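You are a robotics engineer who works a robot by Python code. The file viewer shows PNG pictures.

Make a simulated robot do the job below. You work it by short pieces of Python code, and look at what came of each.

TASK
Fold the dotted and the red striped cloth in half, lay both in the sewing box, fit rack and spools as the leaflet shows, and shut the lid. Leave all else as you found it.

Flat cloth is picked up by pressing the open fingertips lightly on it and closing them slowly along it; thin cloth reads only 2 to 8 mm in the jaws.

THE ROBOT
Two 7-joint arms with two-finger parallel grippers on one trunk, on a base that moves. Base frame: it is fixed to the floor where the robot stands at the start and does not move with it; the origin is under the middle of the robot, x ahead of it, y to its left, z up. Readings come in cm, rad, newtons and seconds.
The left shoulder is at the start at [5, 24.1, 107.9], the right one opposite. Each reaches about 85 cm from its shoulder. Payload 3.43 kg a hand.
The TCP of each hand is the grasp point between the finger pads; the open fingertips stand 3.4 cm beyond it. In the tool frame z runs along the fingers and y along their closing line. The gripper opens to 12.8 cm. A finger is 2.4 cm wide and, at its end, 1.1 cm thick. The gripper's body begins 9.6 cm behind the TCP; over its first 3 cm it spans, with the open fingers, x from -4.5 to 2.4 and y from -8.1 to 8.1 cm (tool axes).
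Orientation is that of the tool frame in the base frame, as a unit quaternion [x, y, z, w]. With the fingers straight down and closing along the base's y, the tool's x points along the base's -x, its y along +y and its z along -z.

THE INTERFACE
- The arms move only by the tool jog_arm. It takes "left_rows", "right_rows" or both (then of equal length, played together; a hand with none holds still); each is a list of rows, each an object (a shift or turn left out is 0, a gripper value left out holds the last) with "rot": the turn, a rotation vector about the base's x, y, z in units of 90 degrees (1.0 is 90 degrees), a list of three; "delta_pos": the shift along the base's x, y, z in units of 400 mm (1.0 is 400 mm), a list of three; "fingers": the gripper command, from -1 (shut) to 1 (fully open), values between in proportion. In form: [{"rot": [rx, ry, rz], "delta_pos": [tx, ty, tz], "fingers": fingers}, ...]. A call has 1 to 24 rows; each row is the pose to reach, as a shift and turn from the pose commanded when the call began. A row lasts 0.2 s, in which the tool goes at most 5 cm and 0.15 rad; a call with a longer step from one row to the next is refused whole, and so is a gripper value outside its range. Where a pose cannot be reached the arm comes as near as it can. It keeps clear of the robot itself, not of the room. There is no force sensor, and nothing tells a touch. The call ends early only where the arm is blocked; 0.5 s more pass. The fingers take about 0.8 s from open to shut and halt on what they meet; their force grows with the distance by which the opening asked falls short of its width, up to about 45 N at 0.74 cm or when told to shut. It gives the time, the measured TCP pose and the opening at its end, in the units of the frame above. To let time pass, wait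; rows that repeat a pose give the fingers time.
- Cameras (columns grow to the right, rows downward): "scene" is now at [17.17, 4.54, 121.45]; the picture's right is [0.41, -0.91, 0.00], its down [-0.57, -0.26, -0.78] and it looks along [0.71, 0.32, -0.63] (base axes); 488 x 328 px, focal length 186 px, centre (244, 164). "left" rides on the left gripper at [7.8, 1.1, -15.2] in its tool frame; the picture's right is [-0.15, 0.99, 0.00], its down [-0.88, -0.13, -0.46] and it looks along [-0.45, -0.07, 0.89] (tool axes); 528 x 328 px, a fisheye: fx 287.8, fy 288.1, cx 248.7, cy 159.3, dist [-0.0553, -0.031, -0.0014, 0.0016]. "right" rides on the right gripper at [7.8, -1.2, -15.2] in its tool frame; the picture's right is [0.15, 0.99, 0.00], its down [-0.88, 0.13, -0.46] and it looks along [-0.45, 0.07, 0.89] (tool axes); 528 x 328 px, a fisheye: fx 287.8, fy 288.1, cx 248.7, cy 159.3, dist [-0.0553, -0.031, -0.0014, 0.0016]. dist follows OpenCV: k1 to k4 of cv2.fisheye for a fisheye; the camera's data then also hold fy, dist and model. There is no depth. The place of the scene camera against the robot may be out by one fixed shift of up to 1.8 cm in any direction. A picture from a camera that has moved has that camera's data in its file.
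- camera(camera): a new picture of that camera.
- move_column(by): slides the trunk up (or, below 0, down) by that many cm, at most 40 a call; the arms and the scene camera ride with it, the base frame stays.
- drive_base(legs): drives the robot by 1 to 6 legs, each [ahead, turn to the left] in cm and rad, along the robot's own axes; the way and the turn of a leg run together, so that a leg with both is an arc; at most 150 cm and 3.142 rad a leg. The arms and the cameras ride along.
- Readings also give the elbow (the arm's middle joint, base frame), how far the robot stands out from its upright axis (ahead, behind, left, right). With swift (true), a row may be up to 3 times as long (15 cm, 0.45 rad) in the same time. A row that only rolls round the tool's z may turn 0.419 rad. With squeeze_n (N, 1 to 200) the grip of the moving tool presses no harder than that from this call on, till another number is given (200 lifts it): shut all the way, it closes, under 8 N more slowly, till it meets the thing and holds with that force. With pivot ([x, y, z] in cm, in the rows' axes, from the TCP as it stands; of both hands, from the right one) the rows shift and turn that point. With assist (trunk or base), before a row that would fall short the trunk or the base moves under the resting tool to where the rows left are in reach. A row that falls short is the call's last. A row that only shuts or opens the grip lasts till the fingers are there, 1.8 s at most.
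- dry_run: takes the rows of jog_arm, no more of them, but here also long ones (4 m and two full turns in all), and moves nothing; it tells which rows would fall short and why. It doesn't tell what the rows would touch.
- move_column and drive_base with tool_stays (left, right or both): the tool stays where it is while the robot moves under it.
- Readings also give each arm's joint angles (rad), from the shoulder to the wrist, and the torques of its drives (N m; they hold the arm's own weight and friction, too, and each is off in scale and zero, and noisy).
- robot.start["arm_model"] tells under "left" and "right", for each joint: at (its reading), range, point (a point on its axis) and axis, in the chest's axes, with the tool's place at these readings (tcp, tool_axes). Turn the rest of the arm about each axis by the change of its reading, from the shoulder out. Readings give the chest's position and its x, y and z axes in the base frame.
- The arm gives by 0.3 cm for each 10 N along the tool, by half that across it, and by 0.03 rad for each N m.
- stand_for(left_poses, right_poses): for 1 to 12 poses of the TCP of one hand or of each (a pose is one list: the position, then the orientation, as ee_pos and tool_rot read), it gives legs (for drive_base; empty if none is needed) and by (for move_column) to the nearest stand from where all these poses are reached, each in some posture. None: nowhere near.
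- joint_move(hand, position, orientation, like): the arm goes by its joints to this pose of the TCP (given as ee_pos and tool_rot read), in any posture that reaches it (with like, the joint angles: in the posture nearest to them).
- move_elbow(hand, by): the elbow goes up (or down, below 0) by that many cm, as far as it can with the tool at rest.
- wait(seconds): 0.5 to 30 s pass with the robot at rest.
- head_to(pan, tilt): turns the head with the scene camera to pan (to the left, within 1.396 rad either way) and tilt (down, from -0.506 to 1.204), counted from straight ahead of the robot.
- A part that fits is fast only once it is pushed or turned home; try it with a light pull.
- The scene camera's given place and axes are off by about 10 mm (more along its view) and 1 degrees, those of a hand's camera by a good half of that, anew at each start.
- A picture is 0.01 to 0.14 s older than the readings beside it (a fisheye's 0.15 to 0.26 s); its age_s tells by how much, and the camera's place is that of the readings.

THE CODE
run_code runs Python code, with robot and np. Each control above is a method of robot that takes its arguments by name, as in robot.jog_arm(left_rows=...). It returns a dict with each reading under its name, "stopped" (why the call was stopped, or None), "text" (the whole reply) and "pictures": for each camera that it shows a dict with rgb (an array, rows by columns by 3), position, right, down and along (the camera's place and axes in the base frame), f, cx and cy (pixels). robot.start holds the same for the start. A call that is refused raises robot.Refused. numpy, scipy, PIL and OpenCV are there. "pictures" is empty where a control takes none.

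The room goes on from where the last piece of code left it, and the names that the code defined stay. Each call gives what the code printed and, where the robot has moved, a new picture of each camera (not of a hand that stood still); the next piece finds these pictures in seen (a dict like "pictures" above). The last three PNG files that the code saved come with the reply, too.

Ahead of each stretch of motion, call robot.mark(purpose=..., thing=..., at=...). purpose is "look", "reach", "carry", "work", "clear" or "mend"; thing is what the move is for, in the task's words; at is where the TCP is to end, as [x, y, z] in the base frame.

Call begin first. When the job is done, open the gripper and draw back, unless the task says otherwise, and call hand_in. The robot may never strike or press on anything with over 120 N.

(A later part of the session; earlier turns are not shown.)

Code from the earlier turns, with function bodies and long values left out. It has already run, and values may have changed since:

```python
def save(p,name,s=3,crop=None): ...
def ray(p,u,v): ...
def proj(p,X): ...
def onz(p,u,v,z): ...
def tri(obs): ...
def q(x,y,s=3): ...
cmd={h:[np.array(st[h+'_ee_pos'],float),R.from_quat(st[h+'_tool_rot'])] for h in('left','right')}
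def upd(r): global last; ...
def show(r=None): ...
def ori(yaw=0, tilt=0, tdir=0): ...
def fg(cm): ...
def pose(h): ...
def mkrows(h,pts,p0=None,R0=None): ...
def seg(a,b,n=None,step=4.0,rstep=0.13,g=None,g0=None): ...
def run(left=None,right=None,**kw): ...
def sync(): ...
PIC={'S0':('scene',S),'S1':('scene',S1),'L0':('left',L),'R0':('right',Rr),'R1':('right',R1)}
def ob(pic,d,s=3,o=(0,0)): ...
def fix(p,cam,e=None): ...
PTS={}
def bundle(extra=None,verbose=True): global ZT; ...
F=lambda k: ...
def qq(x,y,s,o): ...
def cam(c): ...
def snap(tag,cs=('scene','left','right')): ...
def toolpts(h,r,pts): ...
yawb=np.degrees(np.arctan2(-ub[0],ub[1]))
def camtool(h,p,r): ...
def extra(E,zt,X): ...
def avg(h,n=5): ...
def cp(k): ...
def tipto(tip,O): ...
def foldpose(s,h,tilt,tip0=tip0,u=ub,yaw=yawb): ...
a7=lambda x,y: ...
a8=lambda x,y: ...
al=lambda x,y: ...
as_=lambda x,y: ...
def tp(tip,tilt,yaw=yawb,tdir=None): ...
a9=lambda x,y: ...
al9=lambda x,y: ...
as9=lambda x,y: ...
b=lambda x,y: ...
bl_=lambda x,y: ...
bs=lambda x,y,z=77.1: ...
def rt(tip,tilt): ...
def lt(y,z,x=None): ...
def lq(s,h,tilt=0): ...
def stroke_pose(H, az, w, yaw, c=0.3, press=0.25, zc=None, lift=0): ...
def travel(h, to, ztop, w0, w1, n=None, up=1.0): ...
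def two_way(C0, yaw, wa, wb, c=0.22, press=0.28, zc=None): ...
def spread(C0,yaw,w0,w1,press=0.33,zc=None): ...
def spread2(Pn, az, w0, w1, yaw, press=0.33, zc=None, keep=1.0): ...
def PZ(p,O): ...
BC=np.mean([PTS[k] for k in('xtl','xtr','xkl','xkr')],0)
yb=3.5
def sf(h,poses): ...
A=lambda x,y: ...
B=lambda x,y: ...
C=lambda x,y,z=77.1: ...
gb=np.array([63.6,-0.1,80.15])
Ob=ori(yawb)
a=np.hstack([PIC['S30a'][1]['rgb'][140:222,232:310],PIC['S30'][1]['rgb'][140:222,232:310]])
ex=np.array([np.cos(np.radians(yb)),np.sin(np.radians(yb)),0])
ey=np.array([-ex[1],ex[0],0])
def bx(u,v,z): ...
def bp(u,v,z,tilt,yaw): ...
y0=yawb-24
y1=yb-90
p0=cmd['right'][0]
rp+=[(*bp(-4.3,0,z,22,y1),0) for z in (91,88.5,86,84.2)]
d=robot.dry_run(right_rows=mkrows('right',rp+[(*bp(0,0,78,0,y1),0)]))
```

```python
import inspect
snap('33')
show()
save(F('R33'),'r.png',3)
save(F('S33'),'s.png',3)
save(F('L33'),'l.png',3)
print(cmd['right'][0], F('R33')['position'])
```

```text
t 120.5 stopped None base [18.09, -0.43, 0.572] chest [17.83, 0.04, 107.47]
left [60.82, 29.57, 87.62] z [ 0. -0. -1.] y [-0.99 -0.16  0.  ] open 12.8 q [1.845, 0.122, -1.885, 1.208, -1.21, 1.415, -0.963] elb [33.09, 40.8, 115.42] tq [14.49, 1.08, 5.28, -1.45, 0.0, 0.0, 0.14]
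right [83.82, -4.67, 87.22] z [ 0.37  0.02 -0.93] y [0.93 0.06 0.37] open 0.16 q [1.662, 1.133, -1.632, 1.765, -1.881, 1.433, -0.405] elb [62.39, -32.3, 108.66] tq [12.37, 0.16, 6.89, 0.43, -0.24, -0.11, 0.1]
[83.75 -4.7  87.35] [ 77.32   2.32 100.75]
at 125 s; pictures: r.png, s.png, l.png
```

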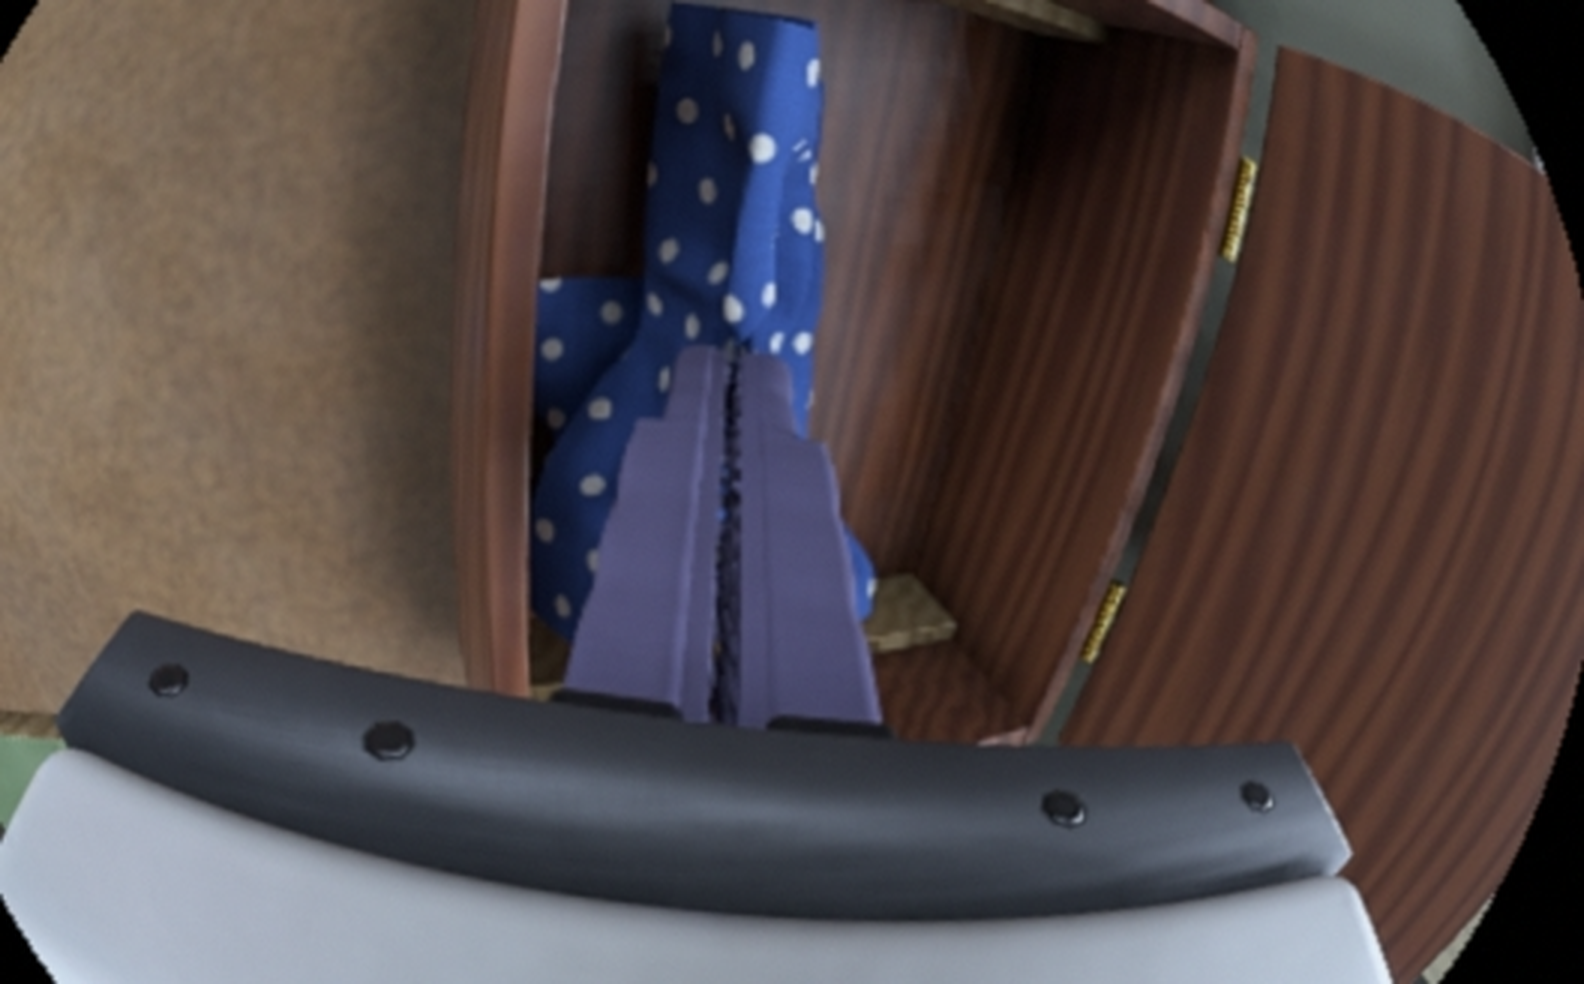

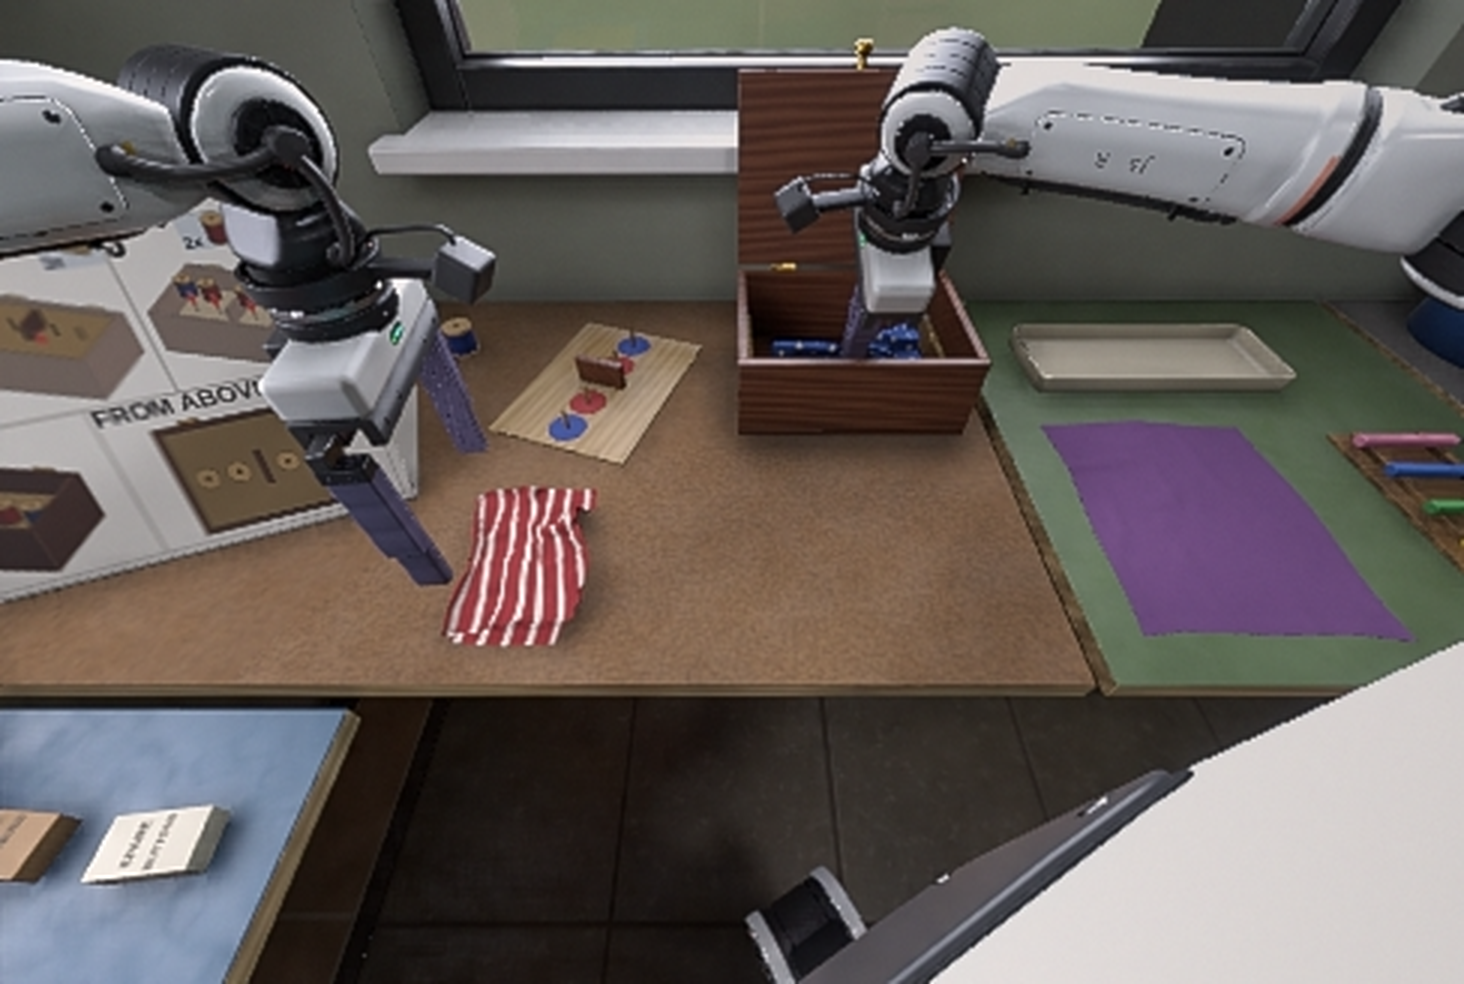

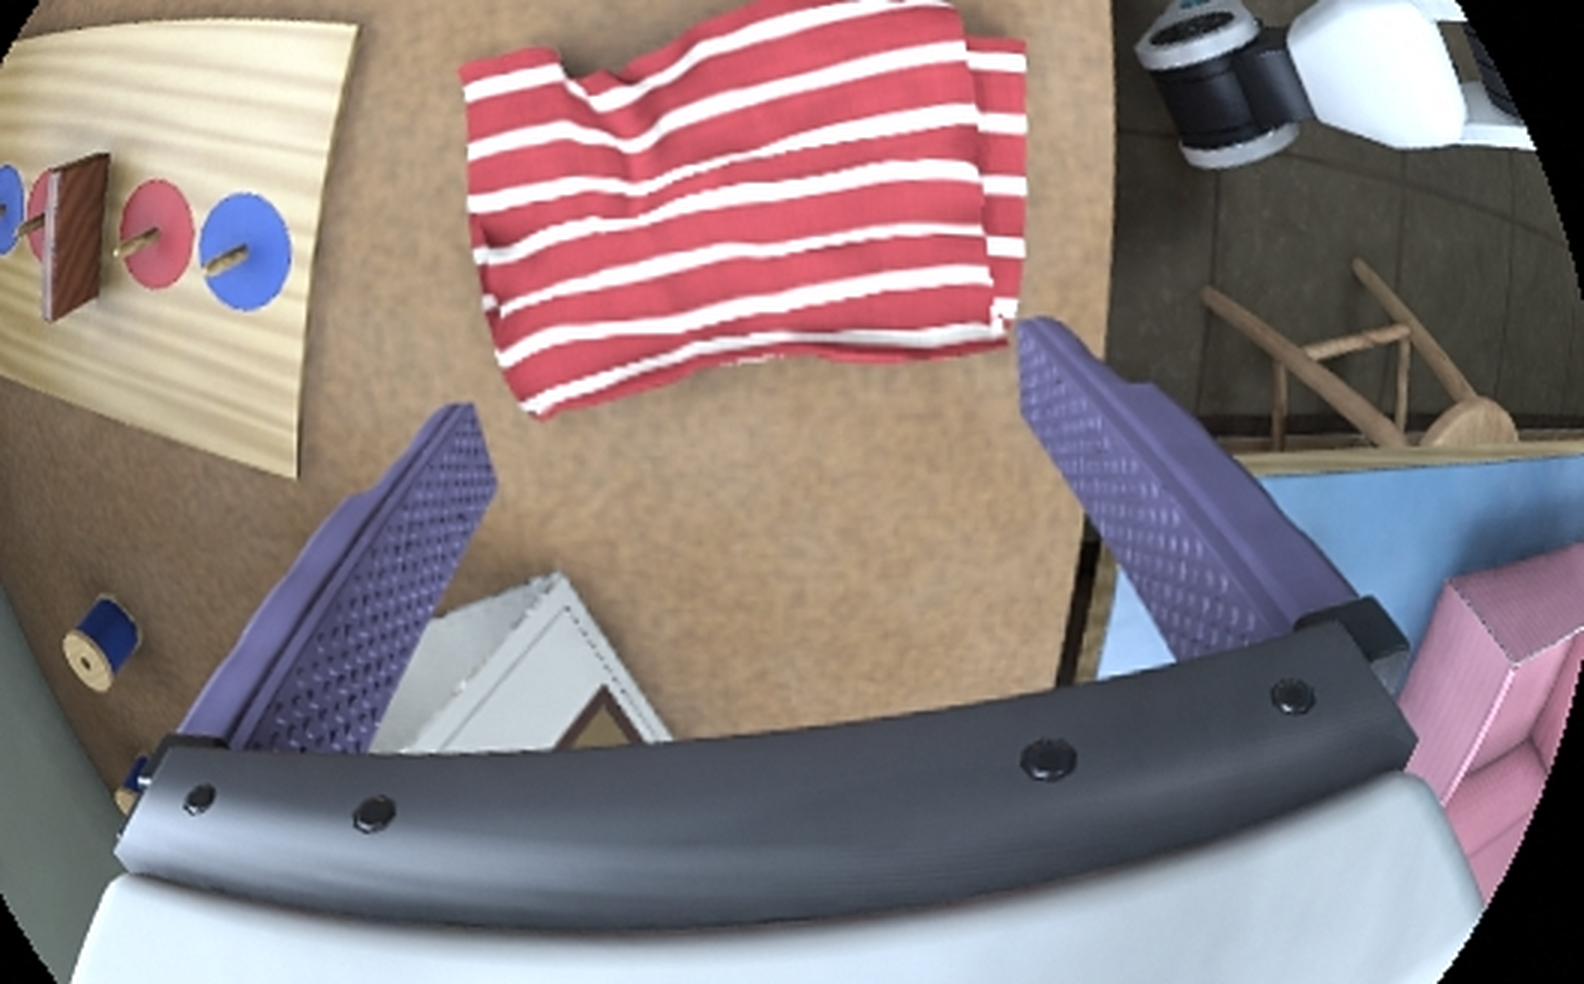

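```python
P=F('R33')
def tob(X): 
    d=np.array(X)-[BC[0],BC[1],0]; return np.round([d@ex,d@ey,X[2]],1)
for n,(x,y) in dict(a=(540,280),b=(640,278),c1=(672,3),c2=(815,22),d=(533,520),e=(872,600)).items():
    print(n,[tuple(tob(onz(P,*q(x,y),z))) for z in (77.4,79,81,83,85)])
save(F('R33'),'r.png',6,(150,0,330,230))
save(F('S31'),'s31.png',6,(150,60,400,220))
save(F('R31'),'r31.png',3)
print(sorted(PIC.keys()))
```

```text
a [(np.float64(-7.4), np.float64(0.6), np.float64(77.4)), (np.float64(-7.7), np.float64(1.0), np.float64(79.0)), (np.float64(-8.0), np.float64(1.6), np.float64(81.0)), (np.float64(-8.4), np.float64(2.2), np.float64(83.0)), (np.float64(-8.8), np.float64(2.8), np.float64(85.0))]
b [(np.float64(-4.4), np.float64(0.6), np.float64(77.4)), (np.float64(-4.9), np.float64(1.1), np.float64(79.0)), (np.float64(-5.5), np.float64(1.7), np.float64(81.0)), (np.float64(-6.1), np.float64(2.2), np.float64(83.0)), (np.float64(-6.7), np.float64(2.8), np.float64(85.0))]
c1 [(np.float64(-4.5), np.float64(8.8), np.float64(77.4)), (np.float64(-5.0), np.float64(8.7), np.float64(79.0)), (np.float64(-5.6), np.float64(8.6), np.float64(81.0)), (np.float64(-6.2), np.float64(8.5), np.float64(83.0)), (np.float64(-6.8), np.float64(8.4), np.float64(85.0))]
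c2 [(np.float64(-0.2), np.float64(8.9), np.float64(77.4)), (np.float64(-0.9), np.float64(8.8), np.float64(79.0)), (np.float64(-1.9), np.float64(8.7), np.float64(81.0)), (np.float64(-2.9), np.float64(8.6), np.float64(83.0)), (np.float64(-3.9), np.float64(8.4), np.float64(85.0))]
d [(np.float64(-7.3), np.float64(-7.4), np.float64(77.4)), (np.float64(-7.6), np.float64(-6.4), np.float64(79.0)), (np.float64(-7.9), np.float64(-5.1), np.float64(81.0)), (np.float64(-8.3), np.float64(-3.9), np.float64(83.0)), (np.float64(-8.7), np.float64(-2.6), np.float64(85.0))]
e [(np.float64(6.6), np.float64(-12.6), np.float64(77.4)), (np.float64(5.4), np.float64(-11.2), np.float64(79.0)), (np.float64(3.8), np.float64(-9.5), np.float64(81.0)), (np.float64(2.3), np.float64(-7.8), np.float64(83.0)), (np.float64(0.7), np.float64(-6.1), np.float64(85.0))]
['L0', 'L10', 'L11', 'L12', 'L13', 'L14', 'L15', 'L16', 'L17', 'L18', 'L19', 'L2', 'L20', 'L21', 'L22', 'L23', 'L24', 'L25', 'L26', 'L27', 'L28', 'L28a', 'L29', 'L30', 'L31', 'L33', 'L6', 'L7', 'L8', 'L9', 'R0', 'R1', 'R10', 'R11', 'R12', 'R13', 'R14', 'R15', 'R16', 'R17', 'R18', 'R19', 'R2', 'R20', 'R21', 'R22', 'R23', 'R24', 'R25', 'R26', 'R27', 'R28', 'R29', 'R3', 'R30', 'R30a', 'R31', 'R32', 'R33', 'R4', 'R5', 'R6', 'R7', 'R8', 'R9', 'S0', 'S1', 'S10', 'S11', 'S12', 'S13', 'S14', 'S15', 'S16', 'S17', 'S18', 'S19', 'S2', 'S20', 'S21', 'S22', 'S23', 'S24', 'S25', 'S26', 'S27', 'S28', 'S28a', 'S29', 'S3', 'S30', 'S30a', 'S31', 'S32', 'S33', 'S4', 'S5', 'S6', 'S7', 'S8', 'S9']
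at 125 s; pictures: r.png, s31.png, r31.png
```

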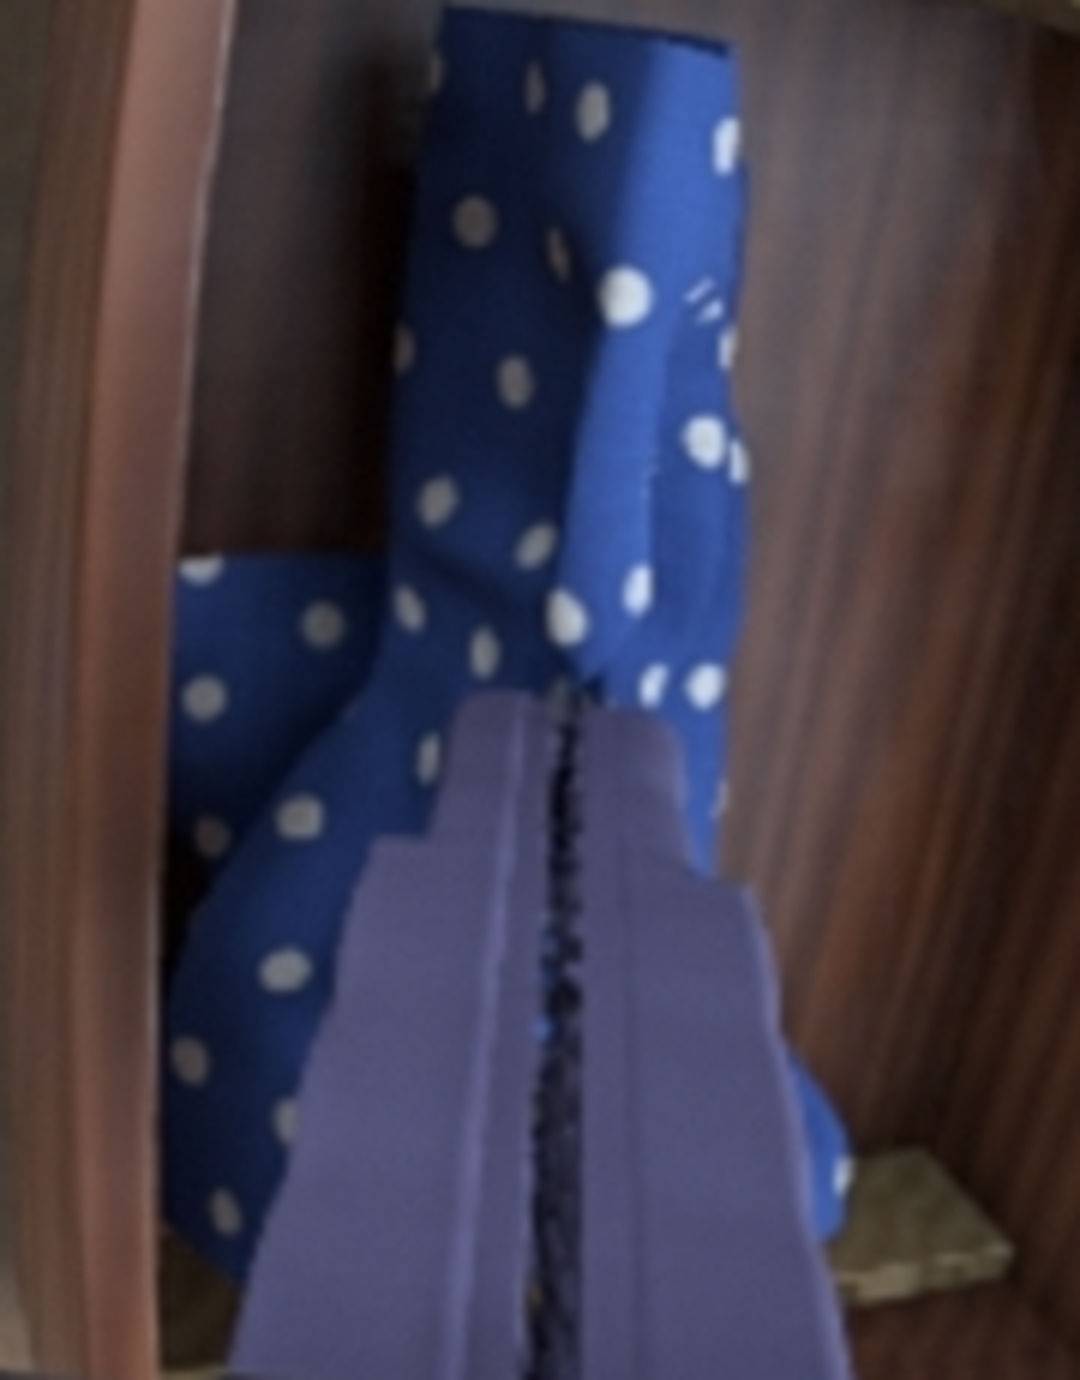

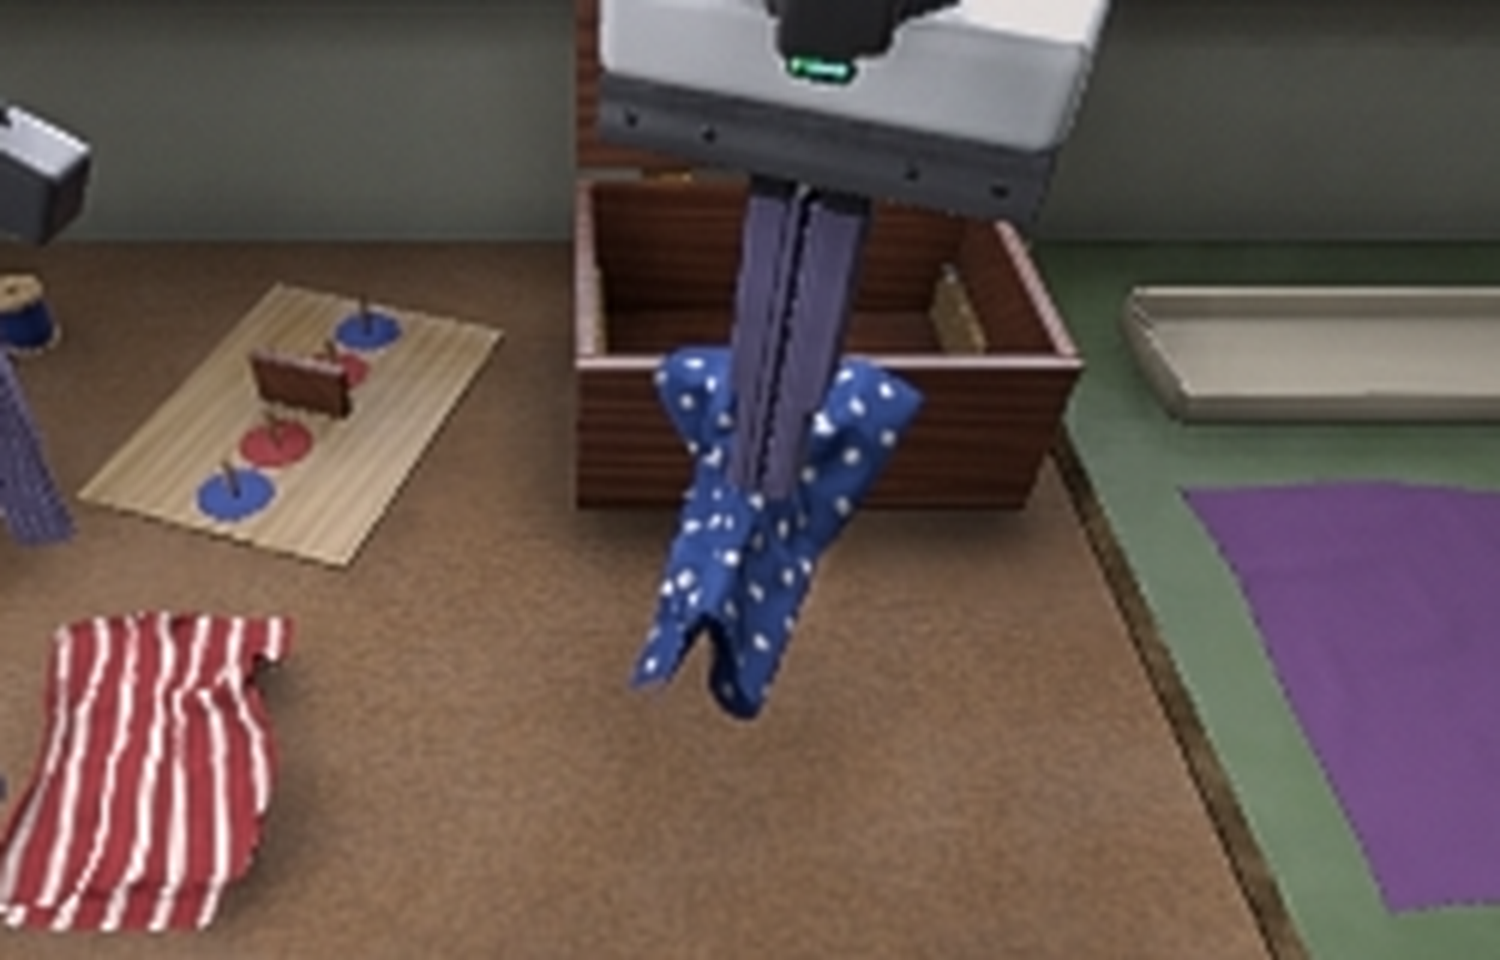

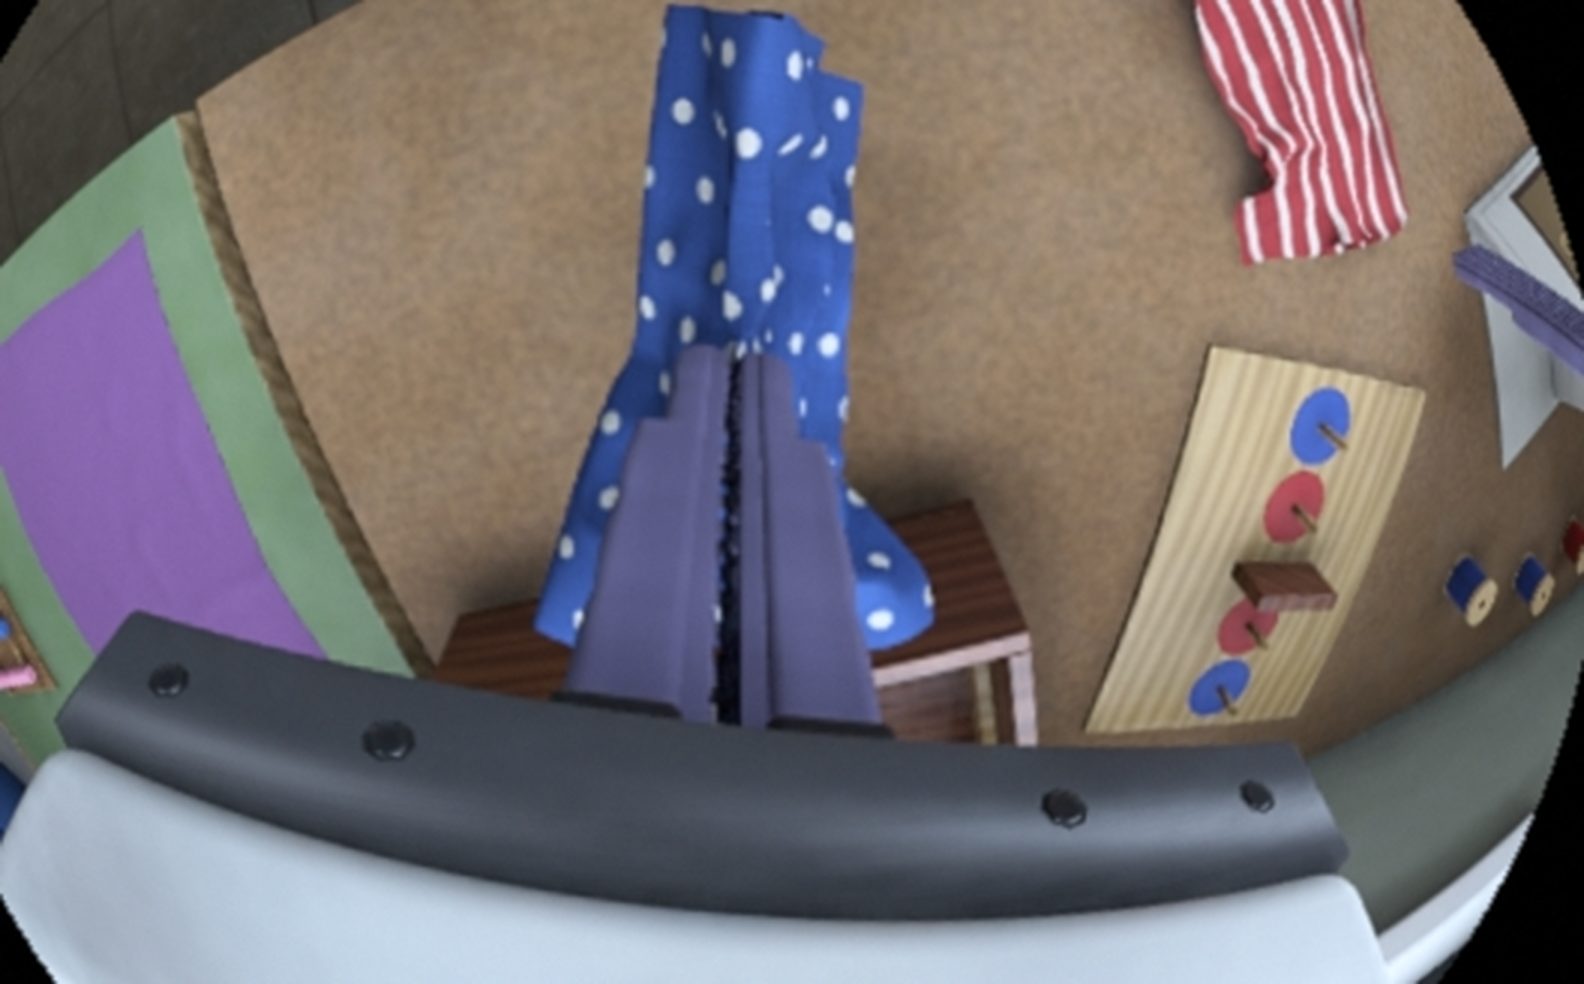

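```python
for k,v in PTS.items(): print(k,np.round(v,2),tob(v) if k[0] in 'xlk' else '')
for k in PIC:
    if k[0]=='S': print(k,np.round(F(k)['position'],1),np.round(F(k)['along'],2))
```

```text
bfl [72.03  8.81 76.64] 
bfr [ 73.66 -17.4   76.62] 
bnl [54.06  7.57 76.59] 
bnr [ 55.65 -18.51  76.55] 
k1 [78.06 35.65 77.12] [-8.8 40.6 77.1]
k2 [73.51 19.47 77.08] [-14.3  24.7  77.1]
k4 [95.38 13.35 77.02] [ 7.1 17.3 77. ]
lf0 [67.74 39.29 77.17] [-18.9  44.9  77.2]
lf1 [ 81.29  45.08 103.36] [ -5.   49.8 103.4]
lf2 [85.24 47.18 77.07] [-0.9 51.7 77.1]
pb1 [78.71 26.77 77.12] 
pb2 [94.49 22.2  77.17] 
pr1 [83.06 25.45 77.26] 
rfl [70.18 38.7  76.65] 
rfr [71.79 12.88 76.65] 
rnl [52.19 37.62 76.61] 
rnr [53.77 11.64 76.62] 
sp1 [93.33 44.35 80.34] 
sp2 [96.14 55.62 80.34] 
xbl [79.04  7.47 76.48] [-9.5 12.4 76.5]
xbr [ 80.62 -17.36  76.49] [ -9.5 -12.4  76.5]
xtl [78.99  7.47 86.08] [-9.6 12.4 86.1]
xtr [ 80.59 -17.32  86.06] [ -9.5 -12.4  86.1]
lf3 [81.2  54.97 77.29] [-4.5 59.7 77.3]
lf4 [50.38 77.55 77.64] [-33.9  84.1  77.6]
lf5 [ 64.09  83.83 103.63] [-19.8  89.6 103.6]
pt1 [78.81 26.81 79.41] 
pt2 [82.28 25.32 80.89] 
sp3 [95.58 65.72 80.34] 
sp4 [90.12 78.21 80.34] 
xkl [98.14  8.72 86.08] [ 9.6 12.5 86.1]
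xkr [ 99.52 -16.32  86.06] [  9.5 -12.6  86.1]
S0 [ 16.6   4.5 121.7] [ 0.71  0.32 -0.63]
S1 [ 16.1   1.2 119.4] [ 0.61  0.06 -0.79]
S2 [ 34.1   1.2 119.4] [ 0.61  0.06 -0.79]
S3 [ 34.1   1.2 119.4] [ 0.61  0.06 -0.79]
S4 [ 34.    1.2 119.5] [ 0.61  0.06 -0.79]
S5 [ 34.1   1.2 119.5] [ 0.61  0.06 -0.79]
S6 [ 34.1   1.2 119.4] [ 0.61  0.06 -0.79]
S7 [ 34.1   1.2 119.4] [ 0.61  0.06 -0.79]
S8 [ 34.1   1.2 119.6] [ 0.61  0.06 -0.79]
S9 [ 34.1   1.2 119.6] [ 0.61  0.06 -0.79]
S10 [ 34.1   1.2 119.6] [ 0.61  0.06 -0.79]
S11 [ 34.1   1.2 119.6] [ 0.61  0.06 -0.79]
S12 [ 34.1   1.2 119.3] [ 0.61  0.06 -0.79]
S13 [ 34.1   1.2 119.3] [ 0.61  0.06 -0.79]
S14 [ 34.1   1.2 119.3] [ 0.61  0.06 -0.79]
S15 [ 34.1   1.2 119.6] [ 0.61  0.06 -0.79]
S16 [ 34.1   1.2 119.4] [ 0.61  0.06 -0.79]
S17 [ 34.1   1.2 119.4] [ 0.61  0.06 -0.79]
S18 [ 34.1   1.2 119.3] [ 0.61  0.06 -0.79]
S19 [ 34.1   1.2 119.4] [ 0.61  0.06 -0.79]
S20 [ 34.1   1.2 119.5] [ 0.61  0.06 -0.79]
S21 [ 34.1   1.2 119.3] [ 0.61  0.06 -0.79]
S22 [ 34.1   1.2 119.3] [ 0.61  0.06 -0.79]
S23 [ 34.1   1.2 119.5] [ 0.61  0.06 -0.79]
S24 [ 34.1   1.2 119.4] [ 0.61  0.06 -0.79]
S25 [ 34.1   1.2 119.4] [ 0.61  0.06 -0.79]
S26 [ 34.1   1.2 119.5] [ 0.61  0.06 -0.79]
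S27 [ 34.1   1.2 119.2] [ 0.61  0.06 -0.79]
S28a [ 34.    1.2 119.4] [ 0.61  0.06 -0.79]
S28 [ 34.1   1.2 119.3] [ 0.61  0.06 -0.79]
S29 [ 33.3   4.8 119.6] [ 0.65  0.05 -0.76]
S30a [ 33.2   4.8 119.8] [ 0.65  0.05 -0.75]
S30 [ 33.2   4.8 119.8] [ 0.65  0.05 -0.76]
S31 [ 33.3   4.8 119.5] [ 0.65  0.05 -0.76]
S32 [ 33.3   4.8 119.6] [ 0.65  0.05 -0.76]
S33 [ 33.3   4.8 119.6] [ 0.65  0.05 -0.76]
at 125 s; pictures: none, as the robot has not moved
```

```python
save(F('S31'),'a.png',8,(225,0,345,150))
save(F('S0'),'b.png',8,(250,40,400,200))
save(F('S30a'),'c.png',8,(225,0,345,150))
```

```text
at 125 s; pictures: a.png, b.png, c.png
```

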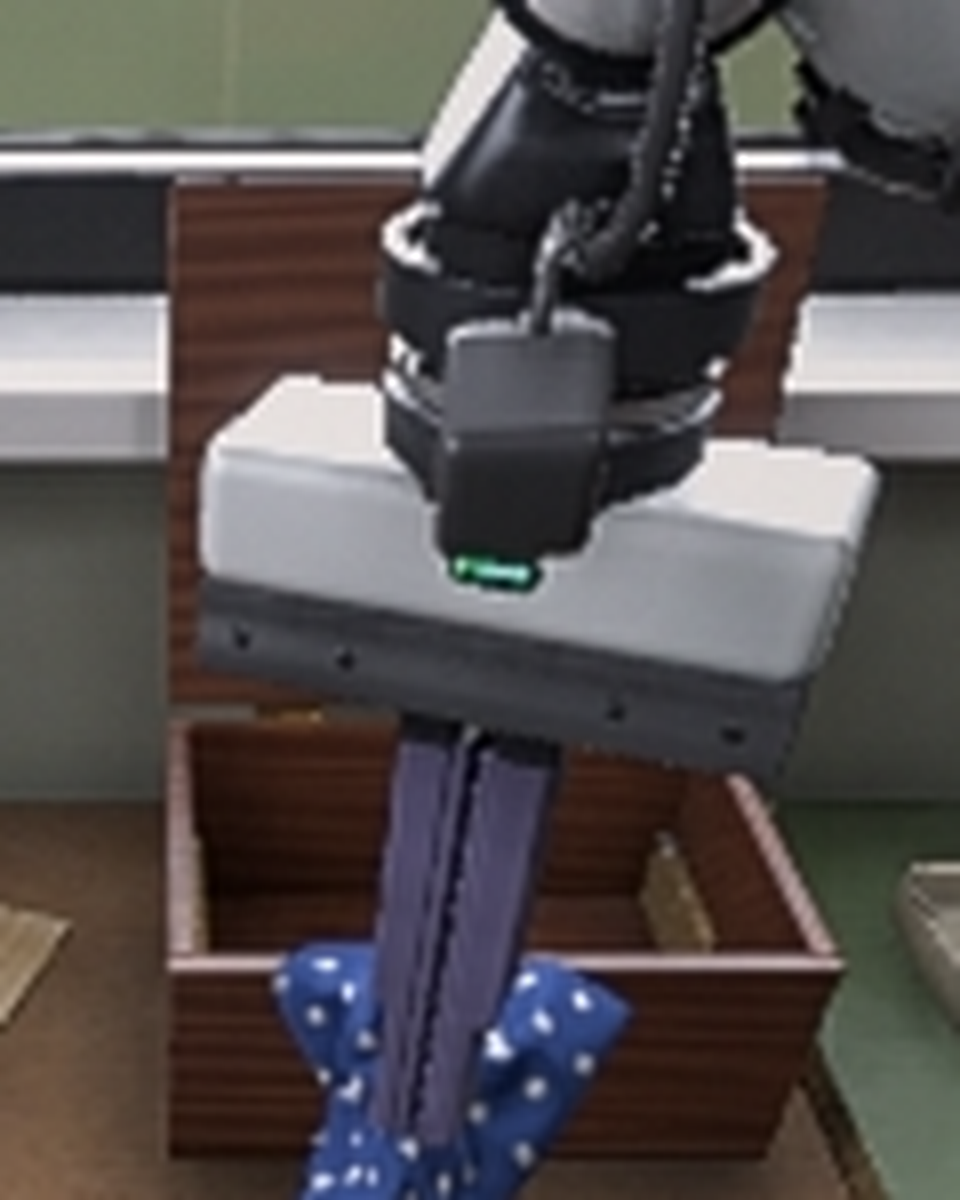

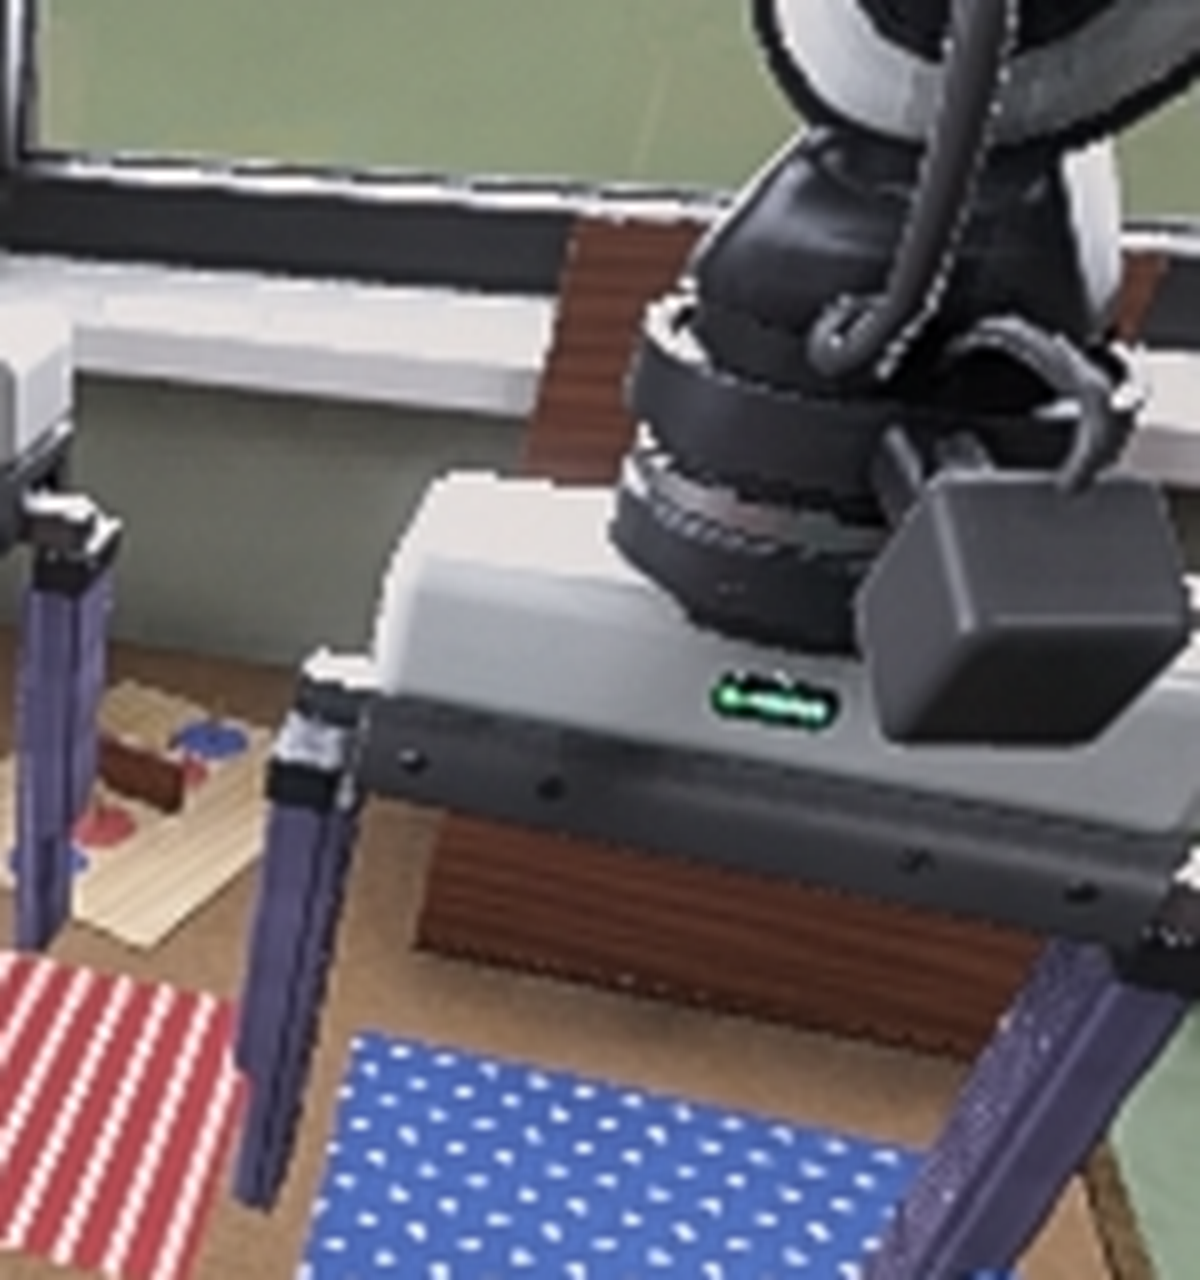

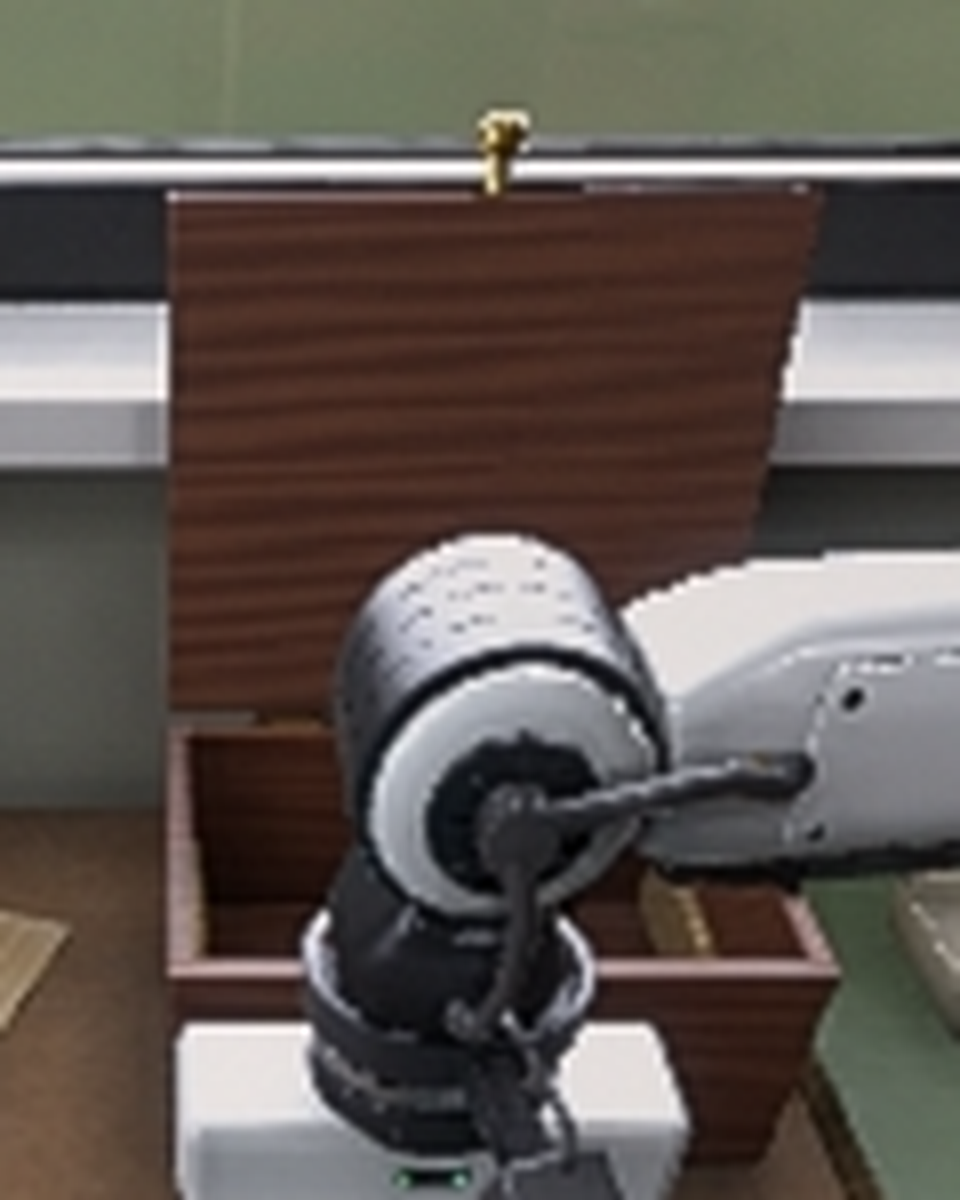

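```python
def onplane(p,u,v,X0,n):
    o,d=ray(p,u,v); return o+d*((np.array(X0)-o)@n)/(d@n)
def tob(X): 
    d=np.array(X)-[BC[0],BC[1],0]; return np.round(np.array([d@ex,d@ey,X[2]],float),2)
P=F('S30a')
print('lid top right',tob(onplane(P,*qq(822,192,8,(225,0)),bx(0,-12.45,0),ey)))
P=F('S31')
print('lid top right',tob(onplane(P,*qq(827,181,8,(225,0)),bx(0,-12.45,0),ey)))
print('ledge right far top', [tob(onplane(P,*qq(x,y,8,(225,0)),bx(0,v,0),ey)) for x,y,v in ((668,833,-11.65),(657,840,-10.8),(641,897,-10.8))])
print('floor/back wall', tob(onplane(P,*qq(400,893,8,(225,0)),bx(8.75,0,0),ex)))
P=F('R33')
print('ledge far end corners',[tob(onplane(P,*qq(x,y,6,(150,0)),bx(0,v,0),ey)) for x,y,v in ((1010,1265,-11.65),(1008,1245,-10.8),(925,1150,-10.8))])
print('lid side edge',[tob(onplane(P,*q(x,y),bx(0,12.45,0),ey)) for x,y in ((1280,45),(1400,85),(1540,165))])
```

```text
lid top right [ 14.12 -12.45 104.85]
lid top right [ 14.04 -12.45 104.91]
ledge right far top [array([  9.51, -11.65,  80.24]), array([  8.39, -10.8 ,  80.55]), array([  8.43, -10.8 ,  77.39])]
floor/back wall [ 8.75  1.05 77.47]
ledge far end corners [array([  8.1 , -11.65,  81.17]), array([  7.54, -10.8 ,  81.5 ]), array([  7.57, -10.8 ,  78.32])]
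lid side edge [array([11.29, 12.45, 85.74]), array([11.26, 12.45, 90.53]), array([12.31, 12.45, 95.88])]
at 125 s; pictures: none, as the robot has not moved
```

```python
path=[(-3.6,-0.1,86.2),(-2.2,-0.4,88.2),(0,-0.9,89.6),(2.3,-1.5,90.0),(4.2,-2.0,90.0),(5.0,-2.2,89.8)]
rows=[(*bp(u,v,z,22,y1),None) for u,v,z in path]
print(robot.dry_run(right_rows=mkrows('right',rows))['text'][:400])
robot.mark(purpose='mend',thing='dotted cloth',at=rows[-1][0].tolist())
run(right=rows+[rows[-1]])
snap('34'); show()
save(F('R34'),'r.png',3); save(F('S34'),'s.png',8,(225,40,345,150))
```

```text
every row is in reach
t 126.3 stopped None base [18.09, -0.43, 0.572] chest [17.99, 0.06, 107.26]
left [60.81, 29.56, 87.63] z [-0. -0. -1.] y [-0.99 -0.16  0.  ] open 12.8 q [1.848, 0.122, -1.883, 1.208, -1.206, 1.419, -0.963] elb [33.25, 41.06, 115.0] tq [14.4, 1.73, 5.42, -1.47, -0.01, -0.09, 0.11]
right [93.41, -6.24, 92.9] z [ 0.38  0.02 -0.93] y [0.92 0.06 0.38] open 0.16 q [1.758, 0.99, -1.616, 1.3, -1.787, 1.442, -0.745] elb [64.05, -28.21, 110.34] tq [14.0, -0.57, 6.78, 0.82, -0.22, -0.26, 0.14]
at 127 s; pictures: scene, right, r.png, s.png
```

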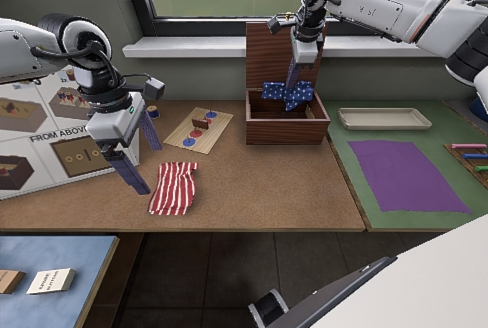

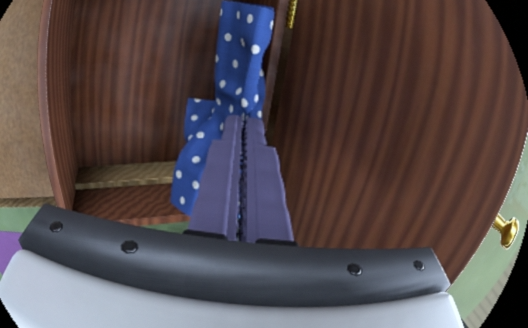

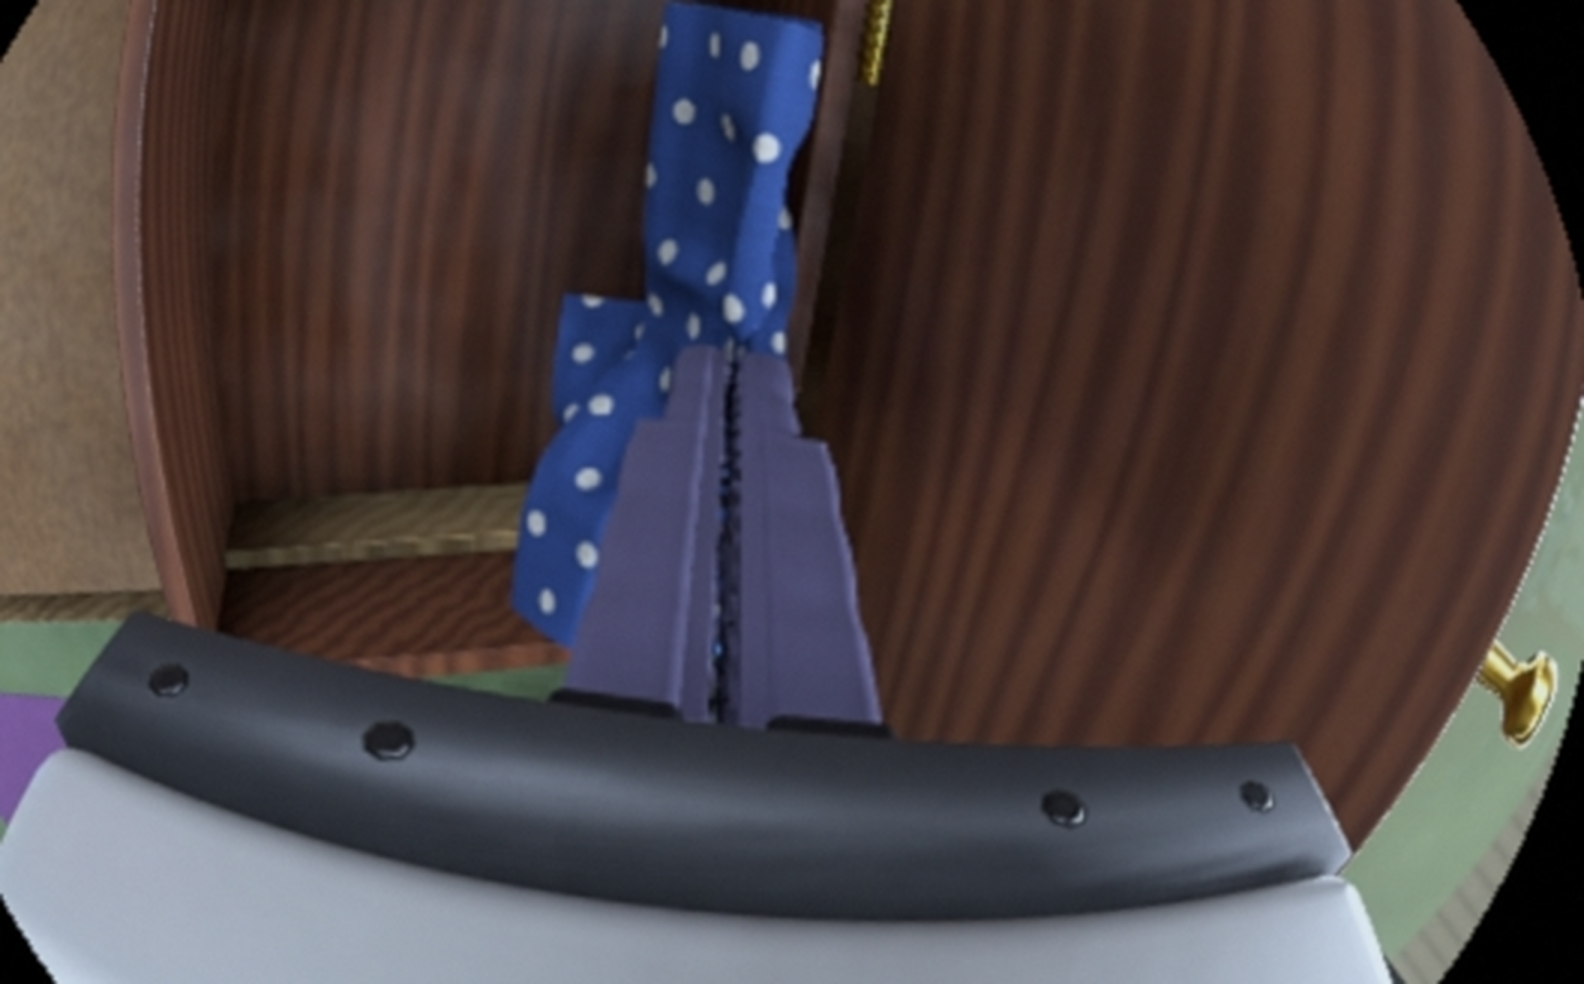

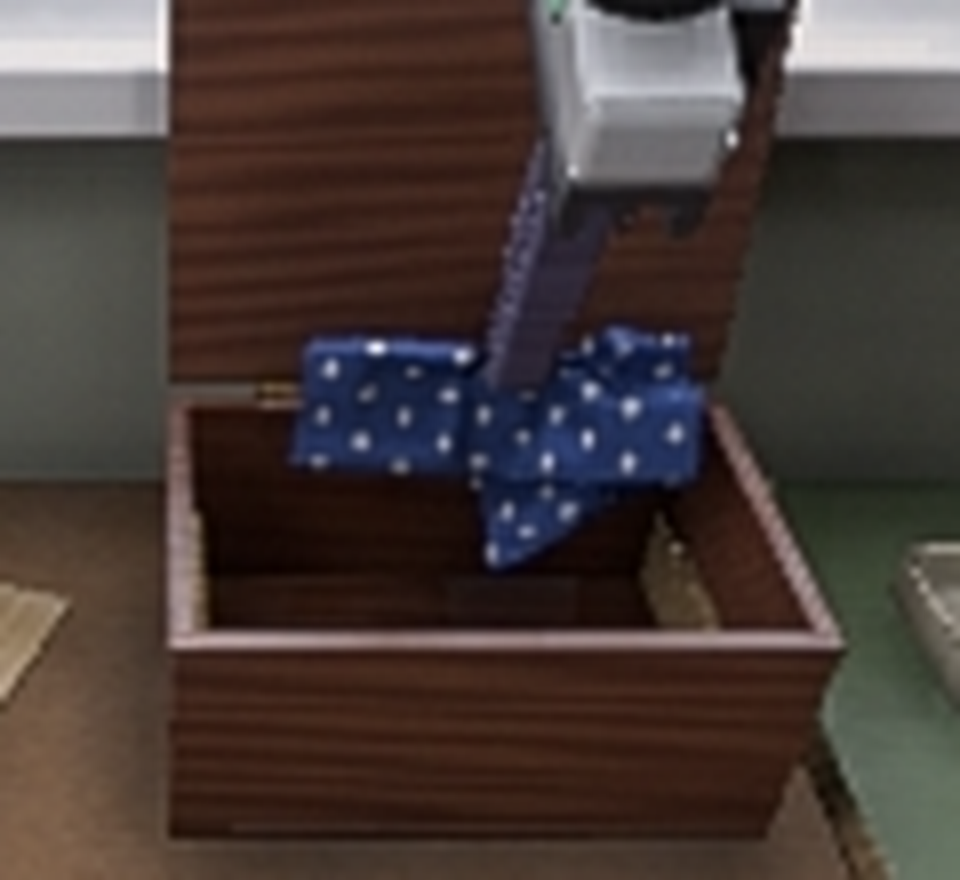

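```python
S,Rr=F('S34'),F('R34')
def T2(s,r):
    X,e=tri([(S,*qq(*s,8,(225,40))),(Rr,*q(*r))]); return tob(X),e
print('flap corner',T2((490,570),(566,294)))
print('fold far end',T2((697,480),(513,600)))
print('fold near end',T2((291,463),(660,30)))
print('dot',T2((507,512),(583,352)))
print('dot',T2((492,552),(592,300)))
print('dot',T2((568,511),(570,412)))
print('dot top',T2((377,347),(765,147)))
print('dot top',T2((463,355),(732,308)))
print('dot',T2((628,461),(536,522)))
print('dot',T2((547,461),(600,404)))
```

```text
flap corner (array([ 3.06, -2.21, 81.29]), [array([ 0.7, -0.2]), array([ 0.2, -2.7])])
fold far end (array([ 0.66, -9.29, 87.1 ]), [array([ 0.5, -0.3]), array([-0.3, -1.9])])
fold near end (array([ 3.74,  6.56, 86.02]), [array([2. , 0.2]), array([ 2.6, -8.5])])
dot (array([ 2.99, -2.69, 84.35]), [array([ 1.5, -0.5]), array([ 0.1, -6. ])])
dot (array([ 3.8 , -2.3 , 81.74]), [array([ 0.6, -0.1]), array([ 0.2, -2.4])])
dot (array([ 2.73, -4.9 , 84.41]), [array([ 0.4, -0.1]), array([-0. , -1.5])])
dot top (array([ 4.78,  3.77, 90.65]), [array([ 0.5, -0. ]), array([ 0.7, -2.6])])
dot top (array([ 4.68,  0.23, 90.38]), [array([ 0.5, -0.1]), array([ 0.2, -2.5])])
dot (array([ 1.21, -6.45, 87.62]), [array([ 0.5, -0.2]), array([-0.2, -1.9])])
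dot (array([ 3.01, -3.65, 86.61]), [array([ 0.5, -0.2]), array([-0., -2.])])
at 127 s; pictures: none, as the robot has not moved
```

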